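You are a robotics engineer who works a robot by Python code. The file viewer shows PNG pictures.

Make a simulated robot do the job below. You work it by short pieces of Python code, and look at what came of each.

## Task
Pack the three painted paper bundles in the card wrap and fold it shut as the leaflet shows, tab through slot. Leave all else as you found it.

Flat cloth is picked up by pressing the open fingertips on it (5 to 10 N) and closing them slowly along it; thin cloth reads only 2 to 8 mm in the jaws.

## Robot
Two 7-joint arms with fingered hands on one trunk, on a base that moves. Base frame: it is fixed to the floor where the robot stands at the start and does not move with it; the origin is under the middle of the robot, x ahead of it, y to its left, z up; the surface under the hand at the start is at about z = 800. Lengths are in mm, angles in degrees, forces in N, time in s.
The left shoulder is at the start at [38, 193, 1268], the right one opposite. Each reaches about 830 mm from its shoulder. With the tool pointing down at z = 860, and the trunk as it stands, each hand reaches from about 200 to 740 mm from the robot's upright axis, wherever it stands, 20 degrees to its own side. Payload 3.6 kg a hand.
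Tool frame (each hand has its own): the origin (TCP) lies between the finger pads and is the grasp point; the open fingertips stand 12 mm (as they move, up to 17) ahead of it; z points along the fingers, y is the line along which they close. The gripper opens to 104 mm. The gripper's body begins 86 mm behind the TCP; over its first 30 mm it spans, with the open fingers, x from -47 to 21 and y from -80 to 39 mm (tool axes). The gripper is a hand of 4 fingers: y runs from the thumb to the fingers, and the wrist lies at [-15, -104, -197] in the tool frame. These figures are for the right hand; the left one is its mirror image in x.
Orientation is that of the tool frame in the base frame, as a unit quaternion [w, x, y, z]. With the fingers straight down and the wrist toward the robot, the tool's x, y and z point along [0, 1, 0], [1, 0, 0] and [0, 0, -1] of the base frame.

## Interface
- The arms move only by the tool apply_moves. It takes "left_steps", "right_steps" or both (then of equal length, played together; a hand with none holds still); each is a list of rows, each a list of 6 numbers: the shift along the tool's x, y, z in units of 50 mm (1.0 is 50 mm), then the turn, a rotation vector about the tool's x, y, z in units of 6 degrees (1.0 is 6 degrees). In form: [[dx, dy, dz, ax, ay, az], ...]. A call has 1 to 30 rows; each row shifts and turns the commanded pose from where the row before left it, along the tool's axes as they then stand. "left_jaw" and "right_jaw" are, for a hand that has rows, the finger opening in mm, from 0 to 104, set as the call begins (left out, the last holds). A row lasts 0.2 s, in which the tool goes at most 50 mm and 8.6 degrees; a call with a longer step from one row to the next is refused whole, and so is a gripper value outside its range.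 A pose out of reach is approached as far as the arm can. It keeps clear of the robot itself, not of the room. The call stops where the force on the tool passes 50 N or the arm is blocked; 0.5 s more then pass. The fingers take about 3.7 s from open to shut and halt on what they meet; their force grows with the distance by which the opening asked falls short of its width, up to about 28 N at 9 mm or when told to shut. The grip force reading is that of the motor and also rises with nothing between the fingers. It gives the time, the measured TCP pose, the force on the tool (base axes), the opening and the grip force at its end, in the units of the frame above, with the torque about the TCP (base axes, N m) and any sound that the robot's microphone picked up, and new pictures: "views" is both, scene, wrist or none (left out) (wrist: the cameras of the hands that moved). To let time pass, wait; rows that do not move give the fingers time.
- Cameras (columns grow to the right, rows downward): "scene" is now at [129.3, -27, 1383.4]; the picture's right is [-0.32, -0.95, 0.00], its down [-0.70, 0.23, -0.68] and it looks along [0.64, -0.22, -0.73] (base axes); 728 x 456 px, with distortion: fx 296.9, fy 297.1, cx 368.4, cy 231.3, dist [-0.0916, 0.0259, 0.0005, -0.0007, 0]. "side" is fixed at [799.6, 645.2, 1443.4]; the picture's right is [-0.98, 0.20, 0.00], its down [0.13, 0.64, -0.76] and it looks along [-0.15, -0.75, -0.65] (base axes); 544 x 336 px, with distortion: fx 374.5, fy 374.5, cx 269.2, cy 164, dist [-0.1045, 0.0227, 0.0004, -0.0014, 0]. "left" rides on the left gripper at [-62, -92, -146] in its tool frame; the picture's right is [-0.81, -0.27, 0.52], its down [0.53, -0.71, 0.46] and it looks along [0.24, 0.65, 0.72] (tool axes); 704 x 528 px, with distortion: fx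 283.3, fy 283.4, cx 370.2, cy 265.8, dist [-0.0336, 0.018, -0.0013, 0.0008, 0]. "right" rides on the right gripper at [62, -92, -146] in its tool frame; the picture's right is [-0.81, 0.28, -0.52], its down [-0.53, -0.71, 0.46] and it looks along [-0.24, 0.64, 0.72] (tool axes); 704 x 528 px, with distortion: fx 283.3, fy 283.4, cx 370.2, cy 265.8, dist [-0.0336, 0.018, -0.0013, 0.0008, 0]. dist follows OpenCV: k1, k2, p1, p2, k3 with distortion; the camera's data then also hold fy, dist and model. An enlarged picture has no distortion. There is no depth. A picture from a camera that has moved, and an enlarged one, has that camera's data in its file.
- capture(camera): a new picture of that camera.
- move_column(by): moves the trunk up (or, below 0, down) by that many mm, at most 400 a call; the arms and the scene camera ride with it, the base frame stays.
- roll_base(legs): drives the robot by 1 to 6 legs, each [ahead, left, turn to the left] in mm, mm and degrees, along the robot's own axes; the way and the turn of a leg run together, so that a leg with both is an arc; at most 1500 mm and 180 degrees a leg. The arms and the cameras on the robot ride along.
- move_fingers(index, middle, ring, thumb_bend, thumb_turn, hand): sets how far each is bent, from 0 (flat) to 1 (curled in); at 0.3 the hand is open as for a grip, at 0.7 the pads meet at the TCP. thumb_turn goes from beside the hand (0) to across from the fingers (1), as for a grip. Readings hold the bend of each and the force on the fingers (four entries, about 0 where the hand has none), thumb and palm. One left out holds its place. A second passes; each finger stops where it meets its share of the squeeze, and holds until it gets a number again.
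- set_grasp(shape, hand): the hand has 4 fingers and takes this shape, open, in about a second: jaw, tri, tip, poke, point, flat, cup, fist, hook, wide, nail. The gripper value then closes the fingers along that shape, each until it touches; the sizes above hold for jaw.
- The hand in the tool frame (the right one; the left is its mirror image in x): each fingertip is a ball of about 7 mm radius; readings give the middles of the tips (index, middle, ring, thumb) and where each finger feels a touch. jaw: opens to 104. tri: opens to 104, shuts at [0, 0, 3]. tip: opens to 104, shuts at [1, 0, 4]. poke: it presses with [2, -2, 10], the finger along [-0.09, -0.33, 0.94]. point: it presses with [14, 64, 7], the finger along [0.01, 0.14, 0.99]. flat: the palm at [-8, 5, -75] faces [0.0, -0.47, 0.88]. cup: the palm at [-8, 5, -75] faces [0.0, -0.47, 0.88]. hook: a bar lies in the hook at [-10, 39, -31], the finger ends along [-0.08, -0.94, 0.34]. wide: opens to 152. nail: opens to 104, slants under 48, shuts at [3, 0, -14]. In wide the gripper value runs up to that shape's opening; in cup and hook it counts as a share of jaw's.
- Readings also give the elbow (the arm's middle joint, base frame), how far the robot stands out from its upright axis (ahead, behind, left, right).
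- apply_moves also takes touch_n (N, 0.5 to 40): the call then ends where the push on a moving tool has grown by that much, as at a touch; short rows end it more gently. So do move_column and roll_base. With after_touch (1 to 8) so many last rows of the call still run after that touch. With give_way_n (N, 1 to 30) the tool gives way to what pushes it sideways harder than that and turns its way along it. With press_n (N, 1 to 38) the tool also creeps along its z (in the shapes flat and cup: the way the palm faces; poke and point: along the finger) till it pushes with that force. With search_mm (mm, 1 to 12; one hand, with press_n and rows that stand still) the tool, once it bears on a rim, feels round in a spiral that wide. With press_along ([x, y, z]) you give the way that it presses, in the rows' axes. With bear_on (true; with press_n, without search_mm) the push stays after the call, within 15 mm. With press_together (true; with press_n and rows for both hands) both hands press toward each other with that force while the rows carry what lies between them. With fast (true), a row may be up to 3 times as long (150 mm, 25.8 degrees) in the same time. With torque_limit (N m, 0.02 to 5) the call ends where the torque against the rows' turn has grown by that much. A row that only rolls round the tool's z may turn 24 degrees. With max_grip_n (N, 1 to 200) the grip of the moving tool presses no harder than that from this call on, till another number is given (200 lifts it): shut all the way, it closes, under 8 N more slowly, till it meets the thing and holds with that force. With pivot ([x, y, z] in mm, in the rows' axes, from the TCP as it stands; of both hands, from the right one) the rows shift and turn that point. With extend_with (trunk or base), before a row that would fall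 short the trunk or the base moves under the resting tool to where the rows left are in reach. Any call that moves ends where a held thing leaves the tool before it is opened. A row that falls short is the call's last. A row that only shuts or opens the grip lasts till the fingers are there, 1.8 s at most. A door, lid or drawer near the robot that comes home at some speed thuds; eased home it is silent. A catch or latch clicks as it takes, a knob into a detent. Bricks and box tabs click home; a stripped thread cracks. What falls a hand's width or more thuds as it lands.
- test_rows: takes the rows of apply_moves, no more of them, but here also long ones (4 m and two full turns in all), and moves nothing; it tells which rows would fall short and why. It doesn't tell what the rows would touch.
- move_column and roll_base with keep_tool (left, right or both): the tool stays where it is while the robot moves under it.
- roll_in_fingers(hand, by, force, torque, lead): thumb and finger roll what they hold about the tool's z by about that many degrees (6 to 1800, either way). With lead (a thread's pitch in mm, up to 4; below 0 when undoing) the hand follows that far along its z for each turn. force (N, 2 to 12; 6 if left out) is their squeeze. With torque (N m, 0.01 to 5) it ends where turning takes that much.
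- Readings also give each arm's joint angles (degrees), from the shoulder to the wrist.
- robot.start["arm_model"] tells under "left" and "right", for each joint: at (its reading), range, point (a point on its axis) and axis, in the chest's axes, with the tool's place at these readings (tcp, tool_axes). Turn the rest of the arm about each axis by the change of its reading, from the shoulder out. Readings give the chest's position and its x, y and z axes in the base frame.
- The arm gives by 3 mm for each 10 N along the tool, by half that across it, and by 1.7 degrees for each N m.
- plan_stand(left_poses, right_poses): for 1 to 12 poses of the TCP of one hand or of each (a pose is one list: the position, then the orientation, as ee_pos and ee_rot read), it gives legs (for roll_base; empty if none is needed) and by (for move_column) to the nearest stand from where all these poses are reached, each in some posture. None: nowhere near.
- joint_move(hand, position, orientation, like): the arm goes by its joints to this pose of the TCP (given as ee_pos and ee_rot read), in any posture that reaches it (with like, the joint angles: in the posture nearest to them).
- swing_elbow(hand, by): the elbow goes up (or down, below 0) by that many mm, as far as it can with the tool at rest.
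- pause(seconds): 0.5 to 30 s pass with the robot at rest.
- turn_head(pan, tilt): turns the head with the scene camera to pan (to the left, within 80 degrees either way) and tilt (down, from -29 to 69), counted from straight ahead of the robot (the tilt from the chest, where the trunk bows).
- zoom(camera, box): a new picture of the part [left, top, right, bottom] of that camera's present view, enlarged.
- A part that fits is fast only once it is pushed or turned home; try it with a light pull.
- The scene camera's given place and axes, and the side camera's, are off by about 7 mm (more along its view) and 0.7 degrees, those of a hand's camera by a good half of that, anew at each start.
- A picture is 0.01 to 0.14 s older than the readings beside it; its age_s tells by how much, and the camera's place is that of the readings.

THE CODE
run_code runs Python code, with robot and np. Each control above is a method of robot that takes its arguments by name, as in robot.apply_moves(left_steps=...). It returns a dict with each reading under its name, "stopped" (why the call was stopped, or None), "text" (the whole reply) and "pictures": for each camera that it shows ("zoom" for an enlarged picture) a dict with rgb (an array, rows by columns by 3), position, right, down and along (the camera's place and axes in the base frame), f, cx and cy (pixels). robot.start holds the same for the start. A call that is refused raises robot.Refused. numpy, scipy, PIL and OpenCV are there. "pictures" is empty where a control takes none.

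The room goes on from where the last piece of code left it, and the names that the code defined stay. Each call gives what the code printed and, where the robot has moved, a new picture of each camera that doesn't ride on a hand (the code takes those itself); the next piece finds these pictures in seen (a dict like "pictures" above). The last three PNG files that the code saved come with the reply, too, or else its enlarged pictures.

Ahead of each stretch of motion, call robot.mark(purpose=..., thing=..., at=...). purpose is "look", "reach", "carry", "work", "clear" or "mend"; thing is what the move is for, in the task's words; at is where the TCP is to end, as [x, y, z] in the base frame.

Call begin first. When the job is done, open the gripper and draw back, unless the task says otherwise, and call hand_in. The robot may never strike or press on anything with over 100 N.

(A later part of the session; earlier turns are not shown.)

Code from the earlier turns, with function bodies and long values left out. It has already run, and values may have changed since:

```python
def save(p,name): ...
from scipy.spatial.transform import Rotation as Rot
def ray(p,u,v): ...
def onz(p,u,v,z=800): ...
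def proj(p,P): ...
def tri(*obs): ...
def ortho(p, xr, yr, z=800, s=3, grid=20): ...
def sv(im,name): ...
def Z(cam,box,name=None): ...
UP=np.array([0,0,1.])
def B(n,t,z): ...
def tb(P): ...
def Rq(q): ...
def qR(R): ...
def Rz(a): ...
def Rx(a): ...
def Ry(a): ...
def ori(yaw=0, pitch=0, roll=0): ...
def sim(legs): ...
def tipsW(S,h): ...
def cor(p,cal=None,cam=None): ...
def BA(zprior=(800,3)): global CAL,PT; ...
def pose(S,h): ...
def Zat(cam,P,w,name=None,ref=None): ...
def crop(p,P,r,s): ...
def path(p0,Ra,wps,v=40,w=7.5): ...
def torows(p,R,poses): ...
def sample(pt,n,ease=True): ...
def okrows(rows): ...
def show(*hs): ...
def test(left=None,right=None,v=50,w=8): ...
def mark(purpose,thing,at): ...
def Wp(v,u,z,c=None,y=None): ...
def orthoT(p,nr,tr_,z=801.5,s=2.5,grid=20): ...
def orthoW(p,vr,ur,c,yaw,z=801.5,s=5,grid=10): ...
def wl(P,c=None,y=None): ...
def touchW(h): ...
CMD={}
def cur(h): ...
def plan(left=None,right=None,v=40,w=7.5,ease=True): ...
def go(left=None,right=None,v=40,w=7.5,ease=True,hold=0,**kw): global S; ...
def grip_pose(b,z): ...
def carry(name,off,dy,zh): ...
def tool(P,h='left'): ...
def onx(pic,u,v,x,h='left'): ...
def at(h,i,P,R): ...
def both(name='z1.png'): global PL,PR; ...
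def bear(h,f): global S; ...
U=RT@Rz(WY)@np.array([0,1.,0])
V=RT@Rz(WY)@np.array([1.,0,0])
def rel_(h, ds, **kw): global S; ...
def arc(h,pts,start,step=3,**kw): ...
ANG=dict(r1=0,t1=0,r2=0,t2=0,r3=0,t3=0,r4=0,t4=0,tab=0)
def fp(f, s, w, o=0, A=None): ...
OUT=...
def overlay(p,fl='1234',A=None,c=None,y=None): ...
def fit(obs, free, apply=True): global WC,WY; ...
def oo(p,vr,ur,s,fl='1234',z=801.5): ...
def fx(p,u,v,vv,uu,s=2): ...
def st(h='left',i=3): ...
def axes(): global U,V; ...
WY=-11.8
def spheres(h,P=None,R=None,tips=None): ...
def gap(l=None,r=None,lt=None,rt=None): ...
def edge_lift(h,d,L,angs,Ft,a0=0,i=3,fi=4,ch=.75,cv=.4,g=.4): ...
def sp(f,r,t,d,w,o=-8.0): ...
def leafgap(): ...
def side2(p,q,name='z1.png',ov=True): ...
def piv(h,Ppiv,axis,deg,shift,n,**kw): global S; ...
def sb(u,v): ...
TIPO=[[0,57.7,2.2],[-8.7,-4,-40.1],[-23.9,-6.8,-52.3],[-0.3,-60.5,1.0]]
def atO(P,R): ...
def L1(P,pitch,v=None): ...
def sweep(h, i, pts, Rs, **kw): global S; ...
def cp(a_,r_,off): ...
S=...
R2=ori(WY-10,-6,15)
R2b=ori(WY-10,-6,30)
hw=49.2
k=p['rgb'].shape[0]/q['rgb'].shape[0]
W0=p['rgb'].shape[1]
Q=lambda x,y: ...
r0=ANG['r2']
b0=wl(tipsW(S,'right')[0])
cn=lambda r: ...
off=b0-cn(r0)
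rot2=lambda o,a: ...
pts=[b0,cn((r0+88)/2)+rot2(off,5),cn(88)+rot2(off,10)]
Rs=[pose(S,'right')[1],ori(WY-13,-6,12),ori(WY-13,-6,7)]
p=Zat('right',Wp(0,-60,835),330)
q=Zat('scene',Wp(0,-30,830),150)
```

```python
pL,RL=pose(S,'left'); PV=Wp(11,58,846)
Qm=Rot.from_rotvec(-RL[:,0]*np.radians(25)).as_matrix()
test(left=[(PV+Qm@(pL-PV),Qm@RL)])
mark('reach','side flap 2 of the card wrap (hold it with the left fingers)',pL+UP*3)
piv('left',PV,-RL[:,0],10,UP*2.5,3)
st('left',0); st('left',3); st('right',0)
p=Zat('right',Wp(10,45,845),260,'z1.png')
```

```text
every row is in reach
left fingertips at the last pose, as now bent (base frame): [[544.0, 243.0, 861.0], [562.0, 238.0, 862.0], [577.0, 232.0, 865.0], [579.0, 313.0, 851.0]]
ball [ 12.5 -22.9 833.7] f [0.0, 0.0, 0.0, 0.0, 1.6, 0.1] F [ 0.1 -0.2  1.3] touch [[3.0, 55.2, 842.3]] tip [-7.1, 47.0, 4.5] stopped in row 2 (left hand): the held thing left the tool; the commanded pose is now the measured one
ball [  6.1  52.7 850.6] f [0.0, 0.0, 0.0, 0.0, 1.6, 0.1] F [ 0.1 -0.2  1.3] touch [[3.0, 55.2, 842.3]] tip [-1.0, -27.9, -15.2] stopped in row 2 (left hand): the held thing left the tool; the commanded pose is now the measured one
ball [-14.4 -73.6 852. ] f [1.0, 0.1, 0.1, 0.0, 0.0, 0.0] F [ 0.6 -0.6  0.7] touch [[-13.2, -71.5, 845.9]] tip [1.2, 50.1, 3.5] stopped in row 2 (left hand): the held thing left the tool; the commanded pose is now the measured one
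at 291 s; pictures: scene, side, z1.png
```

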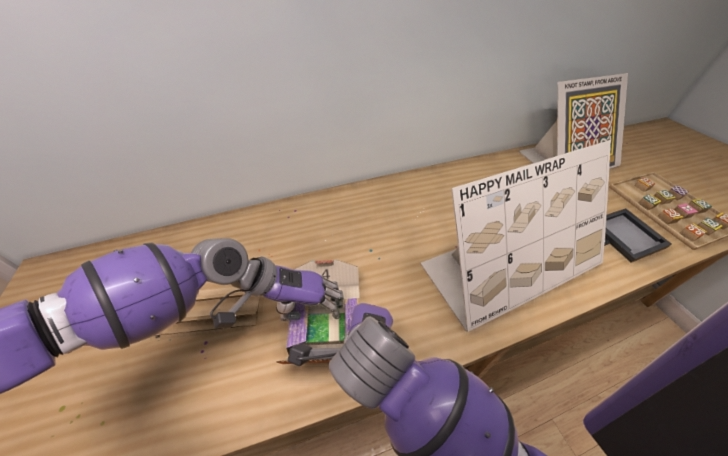

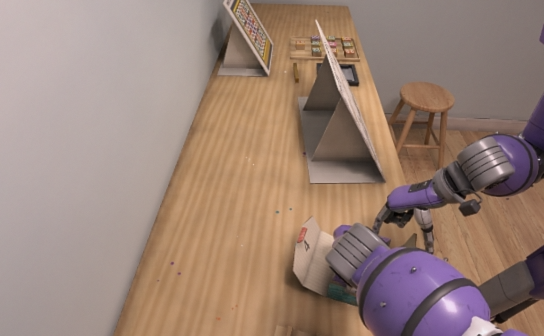

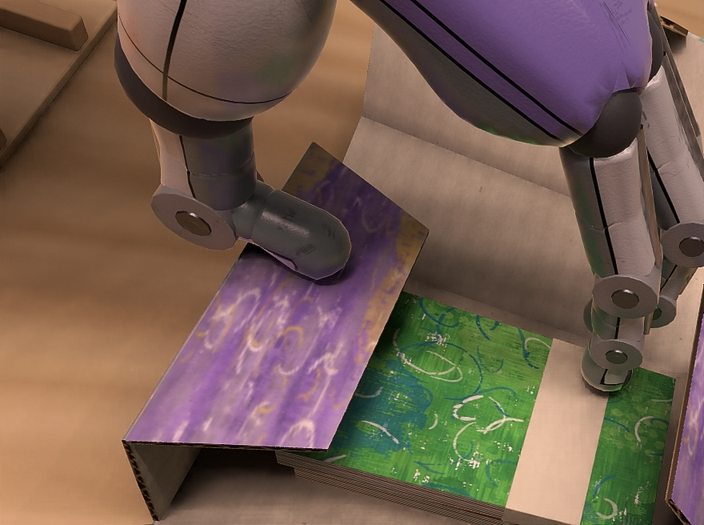

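```python
pL,RL=pose(S,'left'); print('pitch',np.degrees(np.arcsin(RL[2,1])),'roll',np.degrees(np.arcsin(RL[2,0])),'yaw',np.degrees(np.arctan2(RL[:,1]@U,RL[:,1]@V)))
PV=Wp(6,58,843.5); pit=np.degrees(np.arcsin(RL[2,1]))
piv('left',PV,-RL[:,0],24-pit,UP*2.5+V*3,5)
st('left',0); st('left',3); st('right',0); print(wl(tipsW(S,'left')[1]),wl(tipsW(S,'left')[2]))
p=Zat('right',Wp(10,0,845),420,'z1.png')
```

```text
pitch 2.1341097391316532 roll -0.15973802447788393 yaw -80.47712948029336
ball [ 15.1 -20.6 869.2] f [0.0, 0.0, 0.1, 0.0, 1.1, 0.0] F [-0.1  0.   1. ] touch [[5.0, 55.0, 848.8]] tip [-7.1, 47.0, 4.5] 
ball [  8.5  55.8 856.9] f [0.0, 0.0, 0.1, 0.0, 1.1, 0.0] F [-0.1  0.   1. ] touch [[5.0, 55.0, 848.8]] tip [-1.0, -27.9, -15.2] 
ball [-15.3 -74.6 850.7] f [1.0, 0.0, 0.0, 0.0, 0.0, 0.0] F [-0.5 -1.3 -0.1] touch [[-15.3, -70.6, 845.8]] tip [0.2, 49.8, 4.9] 
[ 32.5 -16.8 870.2] [ 49.7 -12.8 872.5]
at 294 s; pictures: scene, side, z1.png
```

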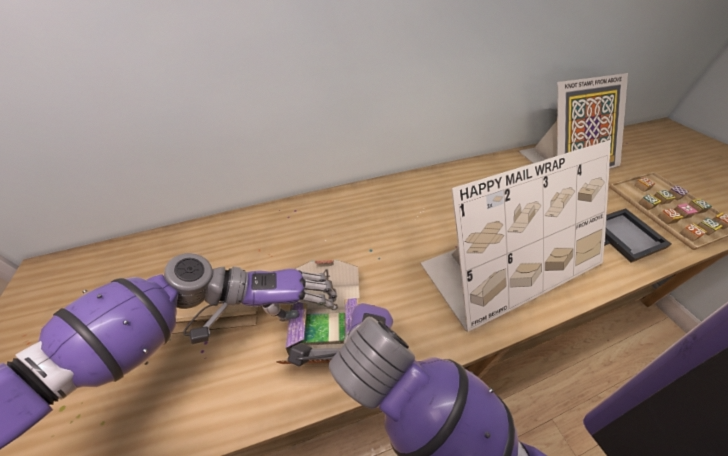

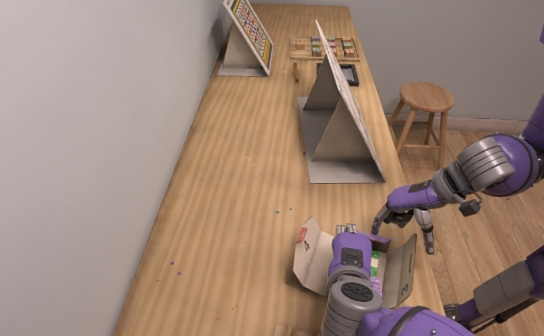

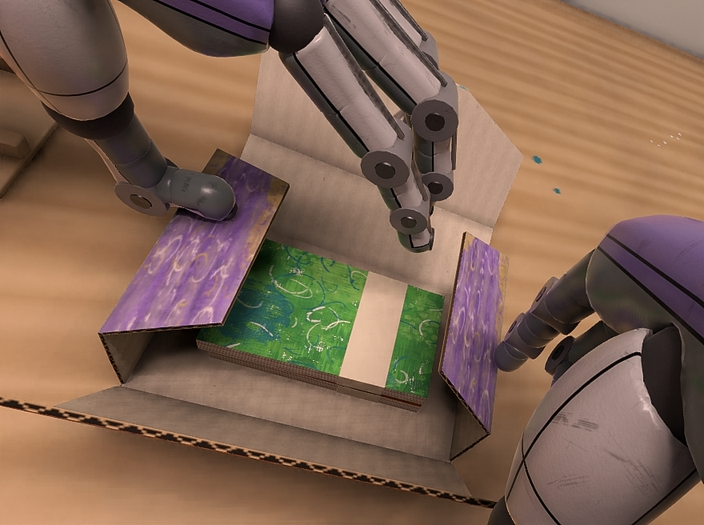

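```python
fit([(p,122,386,'1',0,-hw),(p,100,333,'1',43.5,-hw),(p,220,325,'1',78,-36.5),(p,289,180,'1',78,36.5),(p,218,149,'1',43.5,hw),
     (p,452,460,'2',0,-hw),(p,490,433,'2',43.5,-hw),(p,442,372,'2',78,-36.5),(p,466,232,'2',78,36.5)],['r1','t1','r2','t2','pose']); axes()
S=robot.move_fingers(index=.15,middle=.15,ring=.12,hand='left')
st('left',0); st('left',3); st('right',0); print(S['left_fingertips'], wl(tipsW(S,'left')[1]),wl(tipsW(S,'left')[2]))
pL,RL=pose(S,'left'); tb_=tipsW(S,'left')[3]
for pit in (4,2,0,-2):
    R_=ori(WY-86,pit); p_=at('left',3,Wp(10,55,853.5),R_)[0]
    print(pit,[wl(p_+R_@np.array(t)).round(1).tolist() for t in S['left_fingertips']],gap(l=(p_,R_)))
p=Zat('right',Wp(10,0,845),420); q=Zat('side',Wp(0,0,840),150); side2(p,q,'z1.png',True)
```

```text
{'r1': 93.9, 't1': 71.3, 'r2': 86.8, 't2': 61.6} [453.1 403.4] -15.69 res mm [0.3 0.9 1.6 0.9 0.1 0.5 0.8 0.8 0.3]
ball [ 18.7 -46.4 892.8] f [0.0, 0.0, 0.1, 0.0, 0.8, 0.0] F [0.2 0.7 1.3] touch [[8.4, 53.7, 848.1]] tip [-9.6, 78.8, -7.5] 
ball [ 12.5  54.5 856.7] f [0.0, 0.0, 0.1, 0.0, 0.8, 0.0] F [0.2 0.7 1.3] touch [[8.4, 53.7, 848.1]] tip [-1.0, -27.9, -15.2] 
ball [-14.1 -75.2 851.6] f [1.0, 0.0, 0.0, 0.0, 0.1, 0.0] F [ 0.6 -0.2  1.1] touch [[-13.4, -71.6, 846.4]] tip [0.2, 49.5, 4.2] 
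[[-9.6, 78.8, -7.5], [11.5, 79.7, -2.8], [29.8, 78.6, -10.1], [-1.0, -27.9, -15.2]] [ 40.  -46.  888.9] [ 57.5 -39.4 895.2]
4 [[8.9, -52.3, 853.3], [30.0, -52.1, 848.6], [48.2, -49.2, 855.8], [10.0, 55.0, 853.5]] (18.1, 'f0tip', 'f0tip')
2 [[8.9, -52.2, 849.5], [30.0, -51.8, 844.9], [48.2, -49.2, 852.1], [10.0, 55.0, 853.5]] (18.5, 'f0tip', 'f0tip')
0 [[8.9, -52.0, 845.8], [30.0, -51.5, 841.1], [48.2, -49.1, 848.4], [10.0, 55.0, 853.5]] (19.1, 'f0tip', 'f0tip')
-2 [[8.8, -51.7, 842.1], [29.9, -51.0, 837.4], [48.1, -48.8, 844.7], [10.0, 55.0, 853.5]] (20.2, 'f0tip', 'f0tip')
at 298 s; pictures: scene, side, z1.png
```

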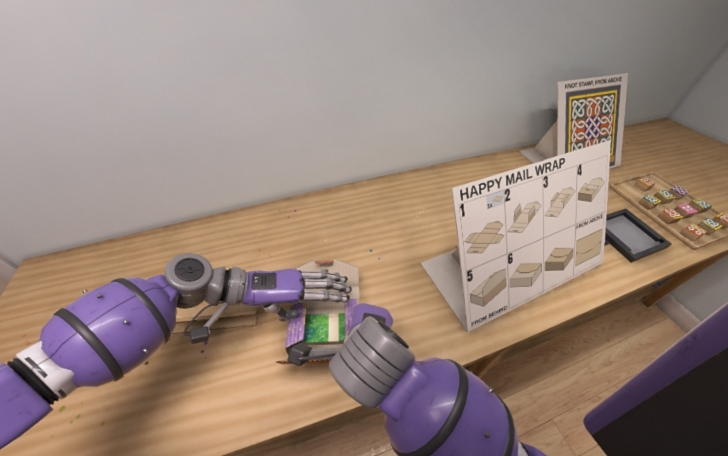

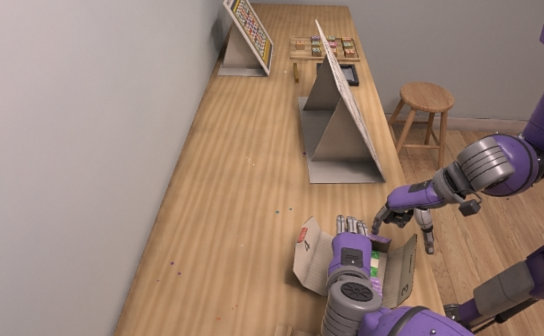

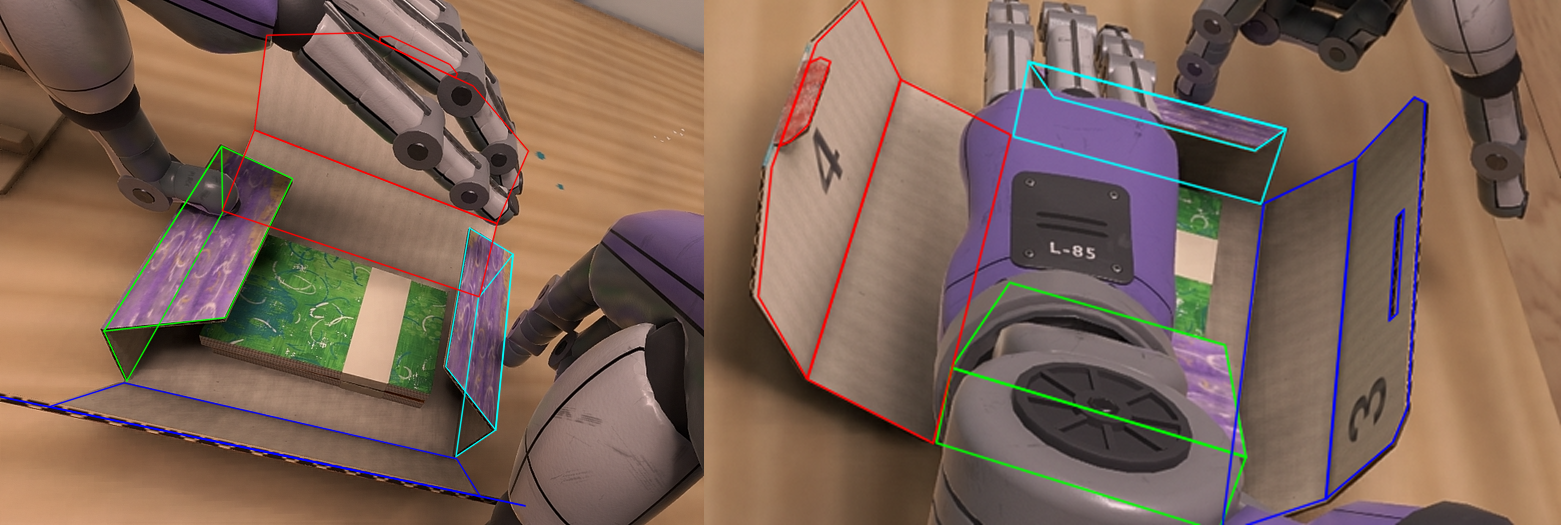

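```python
R_=ori(WY-85,6.5); tg=at('left',3,Wp(13,55.5,852.3),R_)
mark('work','side flaps 1 and 2 of the card wrap (hold them down)',tg[0])
b0=wl(tipsW(S,'left')[3])
sweep('left',3,[b0,np.array([13,55.5,852.3])],[pose(S,'left')[1],R_])
st('left',1); st('left',3); st('right',0)
ANG.update(t1=85,t2=90,r2=88)
p=Zat('right',Wp(10,0,845),420); q=Zat('left',Wp(-20,-20,840),300); side2(p,q,'z1.png',True)
```

```text
ball [ 34.7 -55.7 853.9] f [0.0, 0.7, 0.0, 0.0, 1.7, 0.0] F [0.4 0.6 3. ] touch [[34.5, -54.5, 847.8], [17.0, 57.9, 846.4]] tip [10.9, 84.9, -2.4] 
ball [ 13.   56.4 853.8] f [0.0, 0.7, 0.0, 0.0, 1.7, 0.0] F [0.4 0.6 3. ] touch [[34.5, -54.5, 847.8], [17.0, 57.9, 846.4]] tip [-1.0, -27.9, -15.2] 
ball [-15.9 -74.3 851.5] f [1.4, 0.0, 0.1, 0.0, 0.1, 0.0] F [ 0.  -0.4  0.5] touch [[-11.2, -71.4, 845.5]] tip [0.8, 47.8, 4.6]
at 301 s; pictures: scene, side, z1.png
```

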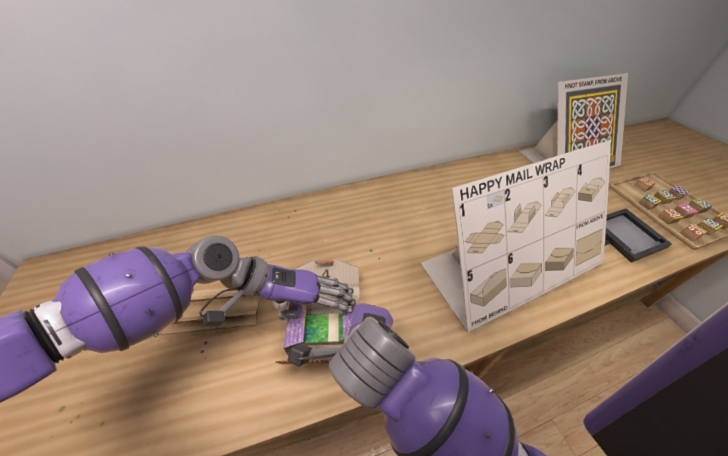

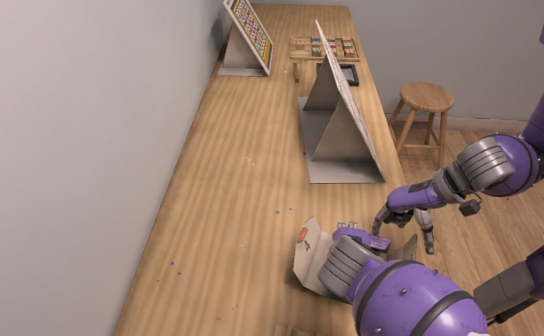

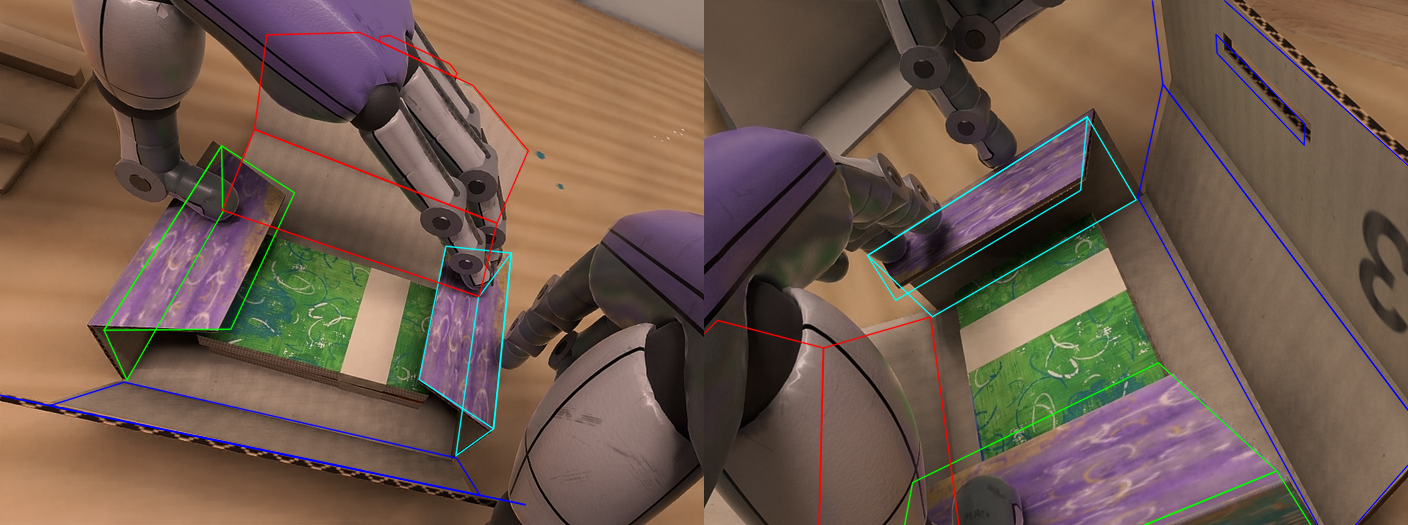

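```python
print(OUT['3'],OUT['4']); print(TIPO); print([wl(t).round(1).tolist() for t in tipsW(S,'right')], S['right_joint angles'])
pts3=[sp('3',57,19,38,-52,-9),sp('3',88,30,33,-52),sp('3',90,60,27,-52),sp('3',90,90,21,-52)]
print(np.round(pts3,1))
LT=[(0.5,58.7,1.9),(8.9,-2.8,-46.4),(24.4,-6.7,-55),(0,-60,1)]
RL4=ori(WY-75,-5); PL4=Wp(0,0,857)-RL4@np.array(LT[0])
for yw,pi,rl in [(-20,0,10),(-28,0,10),(-28,5,20),(-35,0,20),(-20,0,25),(-28,-5,25),(-28,15,20)]:
    R_=ori(WY+yw,pi,rl); w_=[at('right',3,Wp(*P),R_) for P in pts3]
    print(yw,pi,rl,[gap(r=x,rt=TIPO) for x in w_[1:]],gap(l=(PL4,RL4),lt=LT,r=w_[-1],rt=TIPO),wl(w_[-1][0]+R_@np.array(TIPO[0])))
    test(right=w_)
```

```text
[[(0, -71), (46.6, -71), (46.6, 71), (0, 71)], [(46.6, -71), (89, -71), (97.3, -62.5), (97.3, 62.5), (89, 71), (46.6, 71)], [(81.5, -21.5), (86.5, -21.5), (86.5, 21.5), (81.5, 21.5)]] [[(0, -71), (49.3, -71), (49.3, 71), (0, 71)], [(49.3, -71), (94.7, -71), (112.8, -30), (112.8, 30), (94.7, 71), (49.3, 71)], [(112.8, -20), (118.8, -20), (125.8, -15), (125.8, 15), (118.8, 20), (112.8, 20)]]
[[0, 57.7, 2.2], [-8.7, -4, -40.1], [-23.9, -6.8, -52.3], [-0.3, -60.5, 1.0]]
[[-15.9, -74.3, 851.5], [-63.7, -79.1, 905.8], [-70.7, -94.3, 912.8], [-119.9, -49.7, 866.0]] [8.6, 10.5, -36.5, 130.1, -22.7, -97.9, 63.1]
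[[-93.  -52.  874.5]
 [-42.9 -52.  880.2]
 [-30.3 -52.  867.8]
 [-28.7 -52.  855.4]]
-20 0 10 [(31.1, 'f2tip', 'f0tip'), (27.6, 'f1', 'f1'), (23.0, 'f1', 'f1')] (42.8, 'palm', 'camera') [ 81.9 -92.2 854.2]
every row is in reach
right fingertips at the last pose, as now bent (base frame): [[563.0, 153.0, 852.0], [513.0, 186.0, 901.0], [497.0, 179.0, 906.0], [491.0, 241.0, 855.0]]
-28 0 10 [(43.6, 'f2tip', 'f0tip'), (30.9, 'f0tip', 'thumbtip'), (30.2, 'f0tip', 'thumbtip')] (38.2, 'palm', 'camera') [  75.3 -107.2  854.2]
every row is in reach
right fingertips at the last pose, as now bent (base frame): [[550.0, 144.0, 852.0], [505.0, 184.0, 901.0], [488.0, 178.0, 906.0], [490.0, 242.0, 855.0]]
-28 5 20 [(43.7, 'f0', 'thumbtip'), (30.9, 'f0tip', 'thumbtip'), (30.2, 'f0tip', 'thumbtip')] (45.8, 'f0tip', 'thumbtip') [  75.  -106.8  864.5]
every row is in reach
right fingertips at the last pose, as now bent (base frame): [[550.0, 144.0, 862.0], [497.0, 183.0, 902.0], [479.0, 177.0, 904.0], [491.0, 241.0, 855.0]]
-35 0 20 [(43.7, 'f0', 'thumbtip'), (30.9, 'f0tip', 'thumbtip'), (30.2, 'f0tip', 'thumbtip')] (45.8, 'f0tip', 'thumbtip') [  67.9 -119.3  854.3]
every row is in reach
right fingertips at the last pose, as now bent (base frame): [[538.0, 138.0, 852.0], [491.0, 179.0, 897.0], [473.0, 176.0, 899.0], [490.0, 242.0, 855.0]]
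-20 0 25 [(30.9, 'f2tip', 'f0tip'), (30.9, 'f0tip', 'thumbtip'), (27.8, 'f1tip', 'f1')] (45.9, 'f0tip', 'thumbtip') [ 82.  -91.9 854.3]
every row is in reach
right fingertips at the last pose, as now bent (base frame): [[563.0, 154.0, 852.0], [504.0, 179.0, 895.0], [488.0, 171.0, 895.0], [490.0, 241.0, 855.0]]
-28 -5 25 [(41.1, 'f2tip', 'f0tip'), (30.9, 'f0tip', 'thumbtip'), (30.2, 'f0tip', 'thumbtip')] (45.8, 'f0tip', 'thumbtip') [  74.9 -106.7  844.1]
every row is in reach
right fingertips at the last pose, as now bent (base frame): [[550.0, 145.0, 843.0], [497.0, 175.0, 890.0], [480.0, 169.0, 891.0], [490.0, 241.0, 855.0]]
-28 15 20 [(43.6, 'f0', 'thumbtip'), (30.9, 'f0tip', 'thumbtip'), (30.2, 'f0tip', 'thumbtip')] (45.8, 'f0tip', 'thumbtip') [  72.1 -105.3  884.8]
every row is in reach
right fingertips at the last pose, as now bent (base frame): [[548.0, 147.0, 882.0], [492.0, 191.0, 911.0], [474.0, 185.0, 912.0], [490.0, 241.0, 855.0]]
at 304 s; pictures: scene, side
```

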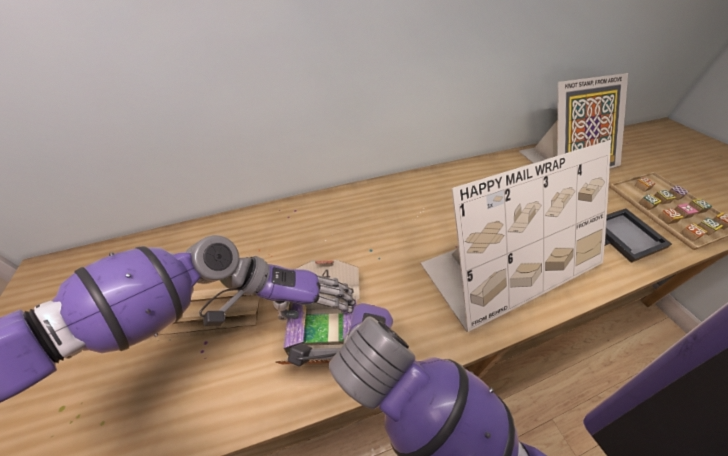

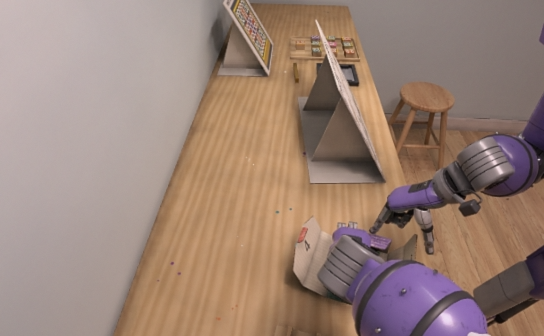

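```python
mark('work','side flap 2 of the card wrap',pose(S,'right')[0]+U*9)
b0=wl(tipsW(S,'right')[0])
arc('right',[b0+[0,4.5,0],b0+[0,9,-.6]],b0,step=3)
st('left',1); st('left',3); st('right',0)
ANG.update(r1=88,t1=88,t2=80,r2=99)
p=Zat('right',Wp(10,0,845),420); q=Zat('left',Wp(-20,-20,840),300); side2(p,q,'z1.png',True)
```

```text
ball [ 33.5 -55.  854. ] f [0.1, 0.4, 0.0, 0.1, 1.8, 0.0] F [-0.2 -0.4  2.3] touch [[33.5, -54.8, 849.0], [17.0, 57.5, 846.0]] tip [10.0, 84.0, -2.6] 
ball [ 13.1  56.3 853.8] f [0.1, 0.4, 0.0, 0.1, 1.8, 0.0] F [-0.2 -0.4  2.3] touch [[33.5, -54.8, 849.0], [17.0, 57.5, 846.0]] tip [-1.0, -27.9, -15.2] 
ball [ -4.4 -69.2 853.4] f [0.4, 0.1, 0.0, 0.0, 0.1, 0.0] F [ 0.1 -0.2  0.1] touch [[-4.6, -68.7, 847.8]] tip [0.2, 59.9, 1.8]
at 305 s; pictures: scene, side, z1.png
```

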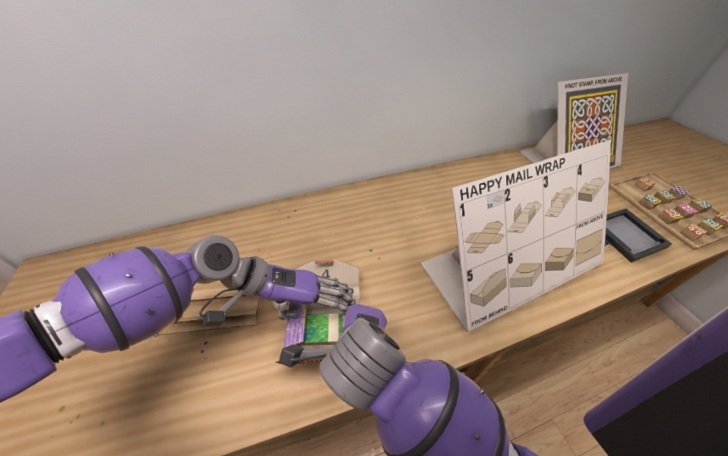

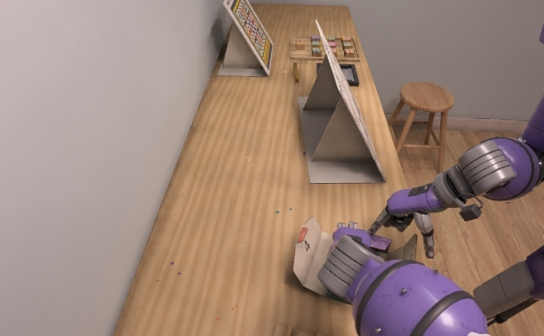

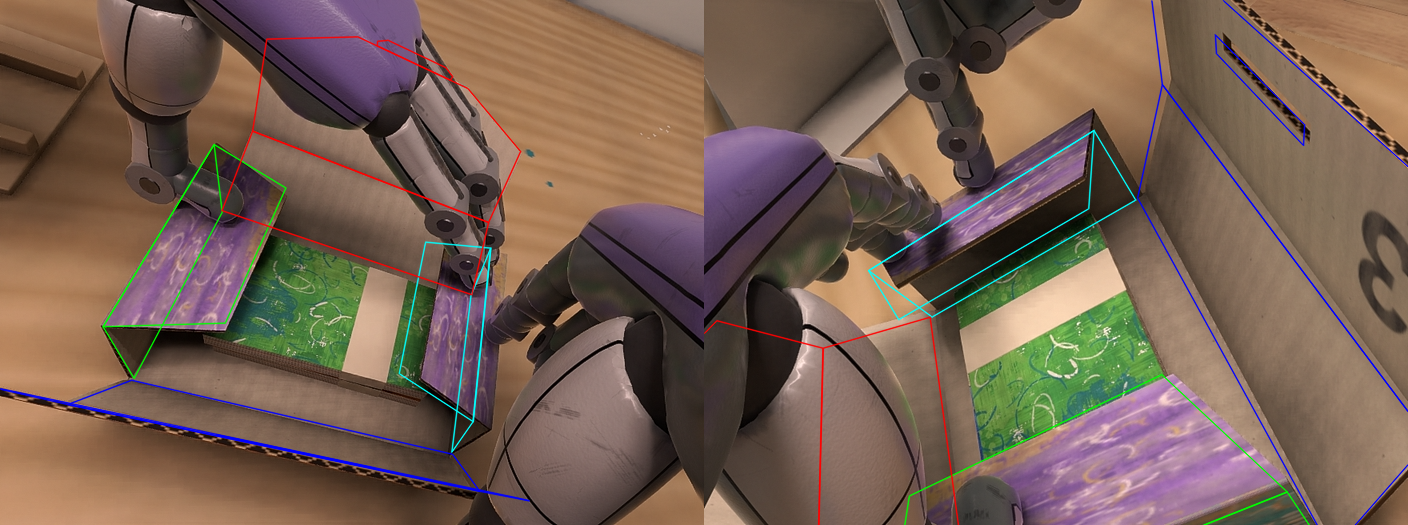

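```python
b0=wl(tipsW(S,'right')[0])
arc('right',[b0+[-1,.5,-3],b0+[-2.5,4.5,-3.8],b0+[-4,9,-4.2]],b0,step=3)
st('left',1); st('left',3); st('right',0); print(gap())
ANG.update(r1=88,t1=88,t2=88,r2=96)
p=Zat('right',Wp(10,0,845),420); q=Zat('left',Wp(-20,-20,840),300); side2(p,q,'z1.png',True)
```

```text
ball [ 33.6 -55.1 853.7] f [0.0, 0.0, 0.0, 0.1, 1.5, 0.0] F [-0.8 -0.7  2. ] touch [[16.9, 57.7, 845.0]] tip [10.0, 84.0, -2.6] stopped in row 4 (left hand): the held thing left the tool; the commanded pose is now the measured one
ball [ 13.1  56.2 853.5] f [0.0, 0.0, 0.0, 0.1, 1.5, 0.0] F [-0.8 -0.7  2. ] touch [[16.9, 57.7, 845.0]] tip [-1.0, -27.9, -15.2] stopped in row 4 (left hand): the held thing left the tool; the commanded pose is now the measured one
ball [ -6.5 -66.5 851.8] f [2.7, 0.1, 0.0, 0.0, 0.1, 0.1] F [ 1.1 -0.1  2.5] touch [[-5.7, -65.4, 846.8]] tip [0.1, 58.3, 1.6] stopped in row 4 (left hand): the held thing left the tool; the commanded pose is now the measured one
(11.0, 'f0tip', 'f0tip')
at 307 s; pictures: scene, side, z1.png
```

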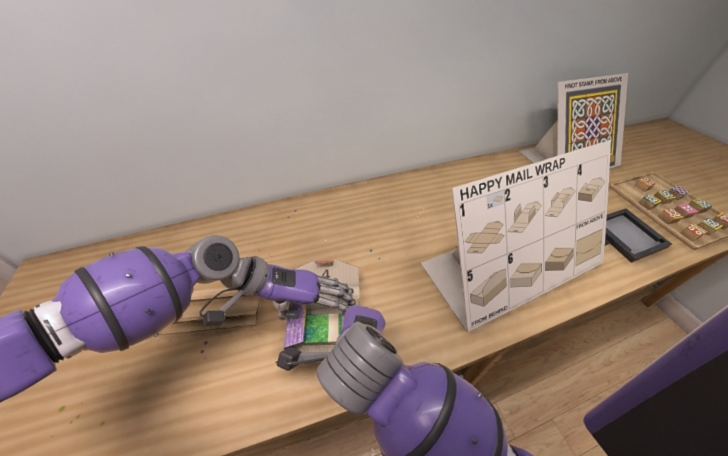

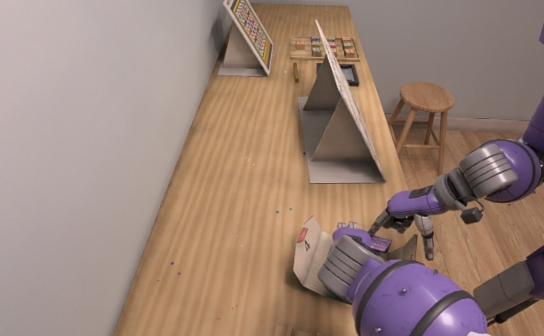

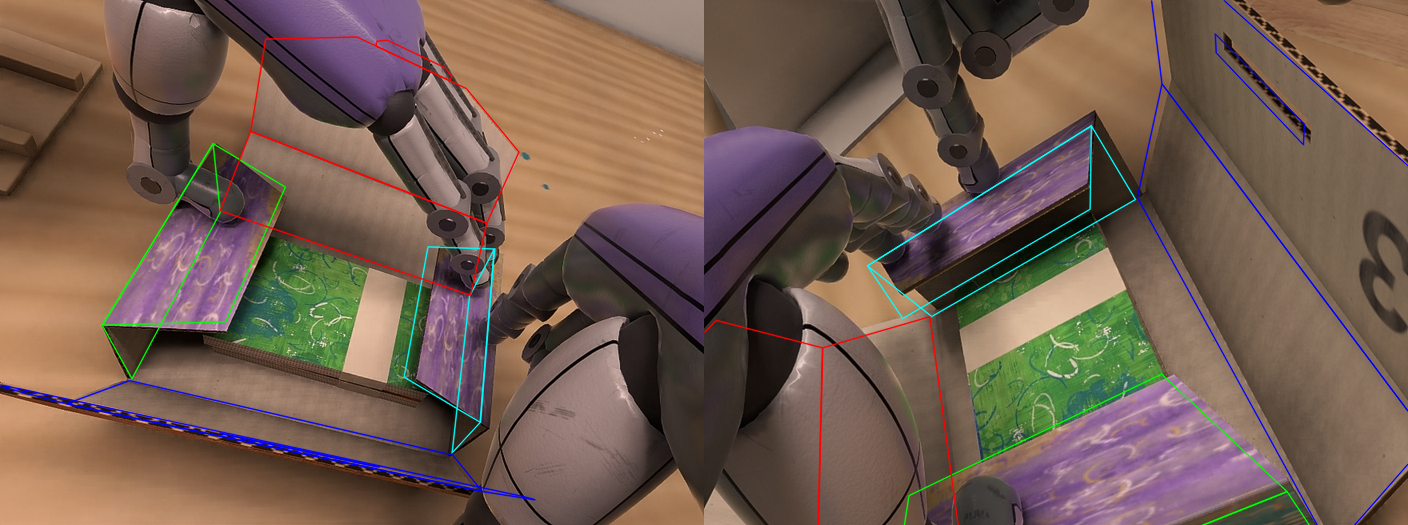

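```python
b0=wl(tipsW(S,'right')[0])
arc('right',[b0+[-2,4,-1],b0+[-4,8.5,-1.6]],b0,step=3)
st('left',1); st('left',3); st('right',0); print(gap())
ANG.update(r1=88,t1=91,t2=88,r2=99)
p=Zat('right',Wp(10,0,845),420); q=Zat('left',Wp(-20,-20,840),300); side2(p,q,'z1.png',True)
```

```text
ball [ 33.5 -55.  854.3] f [0.1, 0.0, 0.1, 0.0, 1.3, 0.1] F [-0.  -0.1  1.5] touch [[17.1, 57.6, 846.2]] tip [10.0, 84.0, -2.6] 
ball [ 13.1  56.3 854.1] f [0.1, 0.0, 0.1, 0.0, 1.3, 0.1] F [-0.  -0.1  1.5] touch [[17.1, 57.6, 846.2]] tip [-1.0, -27.9, -15.2] 
ball [-20.1 -52.6 850.3] f [5.6, 0.1, 0.1, 0.0, 0.1, 0.1] F [2.5 0.9 5. ] touch [[-15.8, -55.9, 845.0]] tip [0.5, 48.8, 4.6] 
(17.2, 'f0tip', 'f0')
at 311 s; pictures: scene, side, z1.png
```

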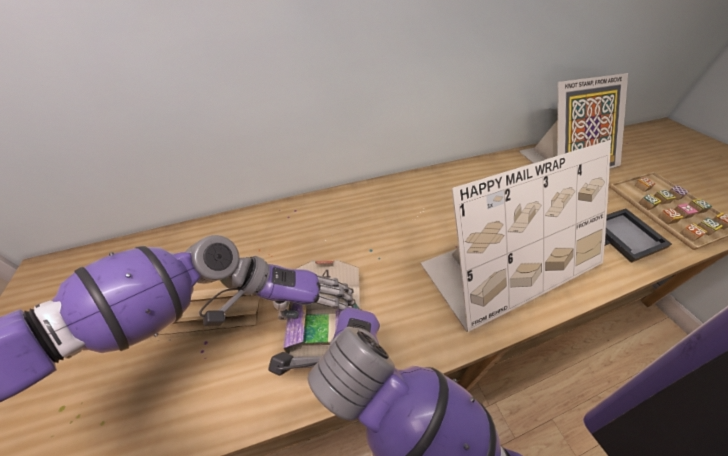

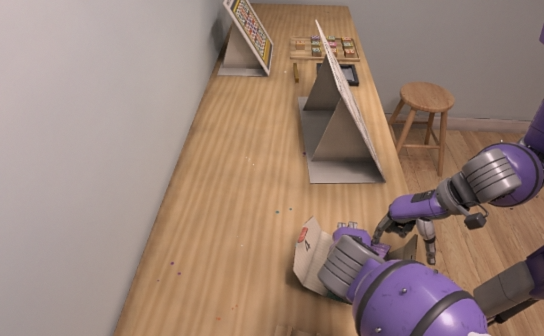

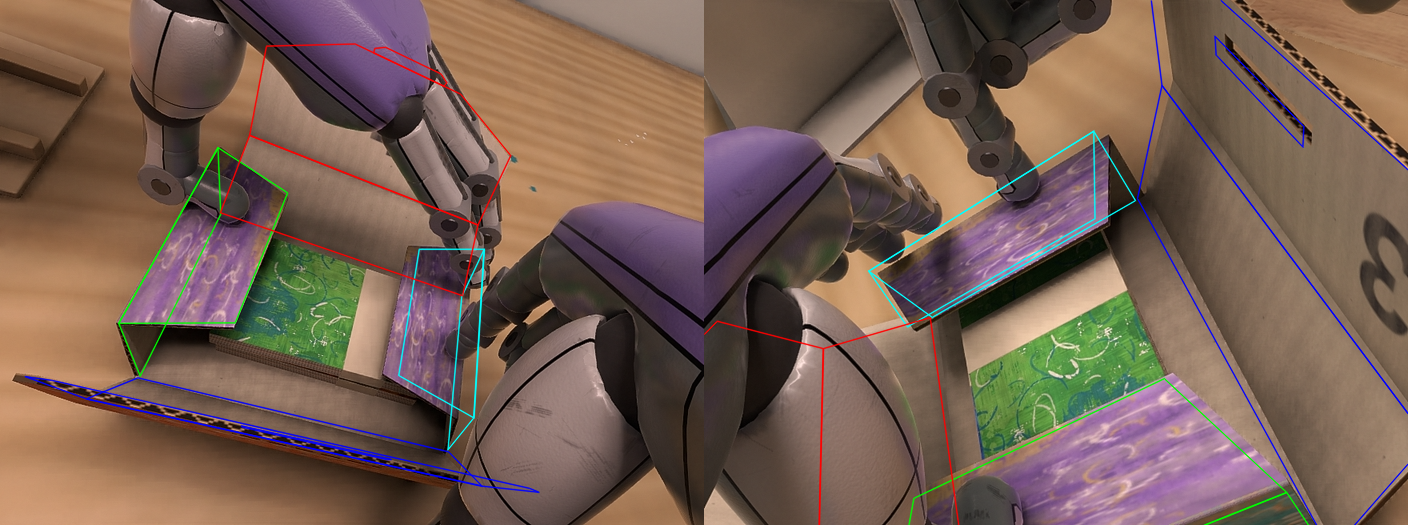

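```python
pL,RL=pose(S,'left'); PV=tipsW(S,'left')[3]; pR,RR=pose(S,'right')
LP=[];RP=[]
for k,(a,d) in enumerate([(-.5,(0,-3,.6)),(-1,(0,-6,1.2)),(-1.5,(0,-8,2.5)),(-1.5,(0,-8.5,6)),(-1.5,(0,-10,12))]):
    Qm=Rot.from_rotvec(-RL[:,0]*np.radians(a)).as_matrix(); LP.append((PV+Qm@(pL-PV),Qm@RL)); RP.append((pR+V*d[0]+U*d[1]+UP*d[2],RR))
mark('work','side flap 2 of the card wrap (pass it to the left fingers)',RP[-1][0])
S=robot.apply_moves(left_steps=torows(pL,RL,LP),right_steps=torows(pR,RR,RP)); CMD.clear()
st('left',1); st('left',3); st('right',0); print(gap())
ANG.update(r1=88,t1=91,t2=87,r2=93)
p=Zat('right',Wp(10,0,845),420); q=Zat('left',Wp(-20,-20,840),300); side2(p,q,'z1.png',True)
```

```text
ball [ 35.8 -54.4 852.3] f [0.0, 0.9, 0.1, 0.0, 1.6, 0.0] F [-0.7 -0.3  2.4] touch [[34.8, -53.8, 846.0], [16.3, 58.3, 846.5]] tip [12.4, 83.3, -2.2] 
ball [ 12.9  55.9 855. ] f [0.0, 0.9, 0.1, 0.0, 1.6, 0.0] F [-0.7 -0.3  2.4] touch [[34.8, -53.8, 846.0], [16.3, 58.3, 846.5]] tip [-1.0, -27.9, -15.2] 
ball [-14.4 -67.1 861.3] f [0.1, 0.0, 0.1, 0.0, 0.1, 0.0] F [-0.6 -0.4  0.4] touch [] tip [0.5, 55.1, 2.1] 
(18.3, 'f0tip', 'f0tip')
at 313 s; pictures: scene, side, z1.png
```

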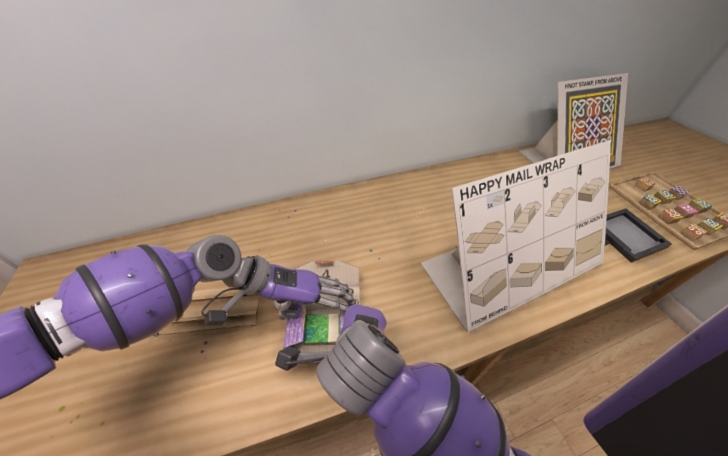

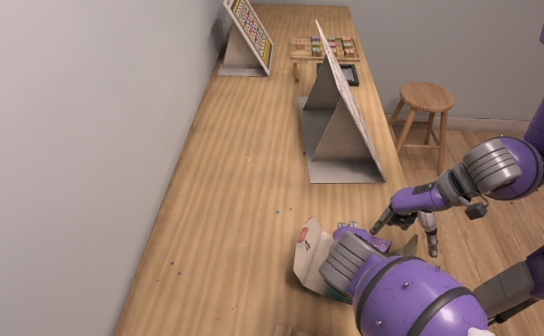

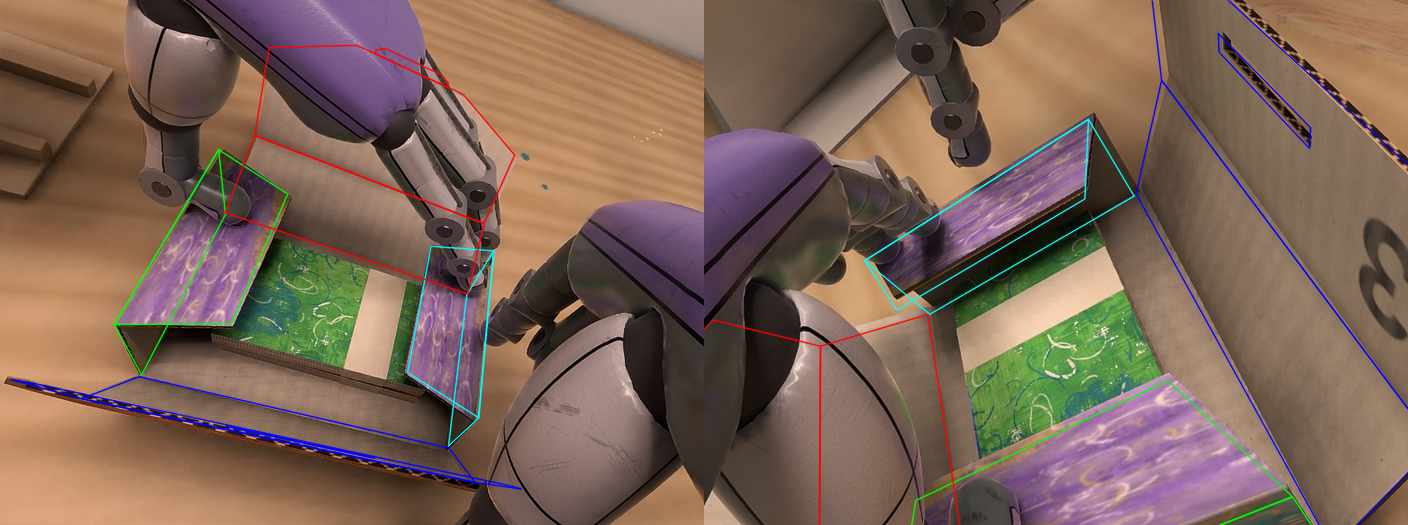

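```python
R3=ori(WY-28,-5,20)
pts3=[sp('3',57,19,38,-50,-14),sp('3',72,25,36,-50,-9),sp('3',88,32,33,-50,-8.5)]
w_=[at('right',3,Wp(*P),R3) for P in pts3]
mark('work','front flap 3 of the card wrap',w_[-1][0])
go(right=[w_[0],(*w_[1],7),(*w_[2],7)],v=12,w=6)
st('right',3); st('left',1); st('left',3); print(gap(),leafgap())
ANG.update(r3=88,t3=32)
p=Zat('right',Wp(-20,0,845),480); q=Zat('left',Wp(-30,0,845),360); side2(p,q,'z1.png',True)
```

```text
ball [-42.  -50.9 878.5] f [0.0, 0.0, 0.1, 0.0, 1.0, 0.1] F [-1.  -0.1 -0.6] touch [[-36.8, -50.6, 875.2]] tip [0.2, -58.4, 1.3] 
ball [ 35.3 -56.1 852.7] f [0.1, 0.7, 0.0, 0.0, 1.5, 0.1] F [ 1.7 -0.9  2. ] touch [[34.2, -55.0, 847.0], [17.0, 58.4, 845.6]] tip [11.2, 85.1, -3.3] 
ball [ 13.   56.  854.6] f [0.1, 0.7, 0.0, 0.0, 1.5, 0.1] F [ 1.7 -0.9  2. ] touch [[34.2, -55.0, 847.0], [17.0, 58.4, 845.6]] tip [-1.0, -27.9, -15.2] 
(38.6, 'f2tip', 'f0tip') (113, 'palm')
at 317 s; pictures: scene, side, z1.png
```

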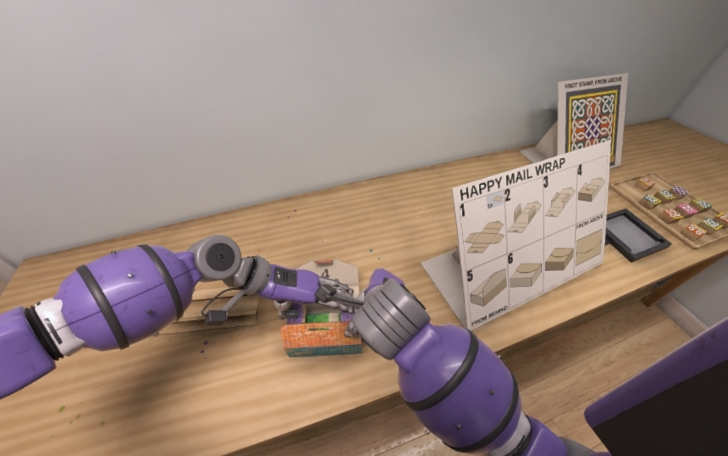

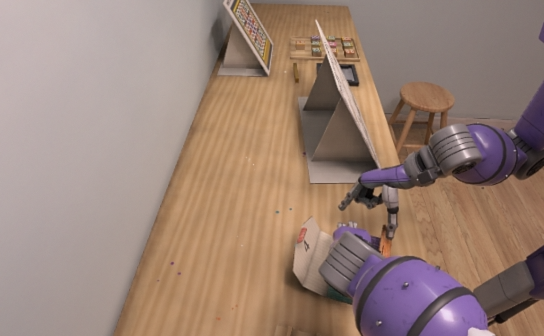

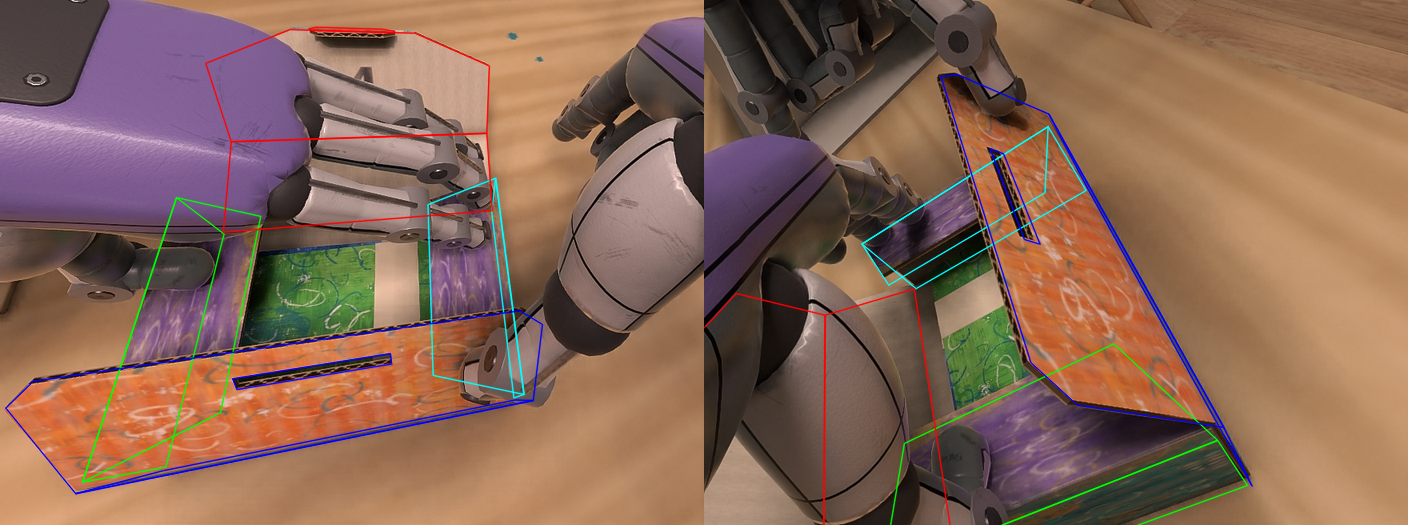

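```python
pts3=[sp('3',90,46,30,-50.5,-8),sp('3',90,60,27,-51,-8),sp('3',90,75,24,-51.5,-8),sp('3',90,90,21,-52,-7.5)]
w_=[at('right',3,Wp(*P),R3) for P in pts3]
mark('work','front flap 3 of the card wrap',w_[-1][0])
go(right=w_,v=4,w=6)
st('right',3); st('left',1); st('left',3); print(gap(),leafgap())
ANG.update(r3=90,t3=90)
p=Zat('right',Wp(-20,0,845),480); q=Zat('left',Wp(-30,0,845),360); side2(p,q,'z1.png',True)
```

```text
ball [-23.7 -50.3 856. ] f [0.0, 0.1, 0.0, 0.0, 4.7, 0.1] F [0.8 0.2 4.2] touch [[-30.3, -51.5, 849.0]] tip [3.0, -56.1, 2.2] 
ball [ 34.4 -55.  851.1] f [0.0, 1.6, 0.0, 0.0, 1.3, 0.0] F [1.2 0.5 2. ] touch [[34.5, -56.3, 845.8], [17.5, 59.0, 846.3]] tip [10.8, 83.7, -1.6] 
ball [ 12.9  55.9 854.6] f [0.0, 1.6, 0.0, 0.0, 1.3, 0.0] F [1.2 0.5 2. ] touch [[34.5, -56.3, 845.8], [17.5, 59.0, 846.3]] tip [-1.0, -27.9, -15.2] 
(24.2, 'f0tip', 'thumbtip') (110, 'palm')
at 320 s; pictures: scene, side, z1.png
```

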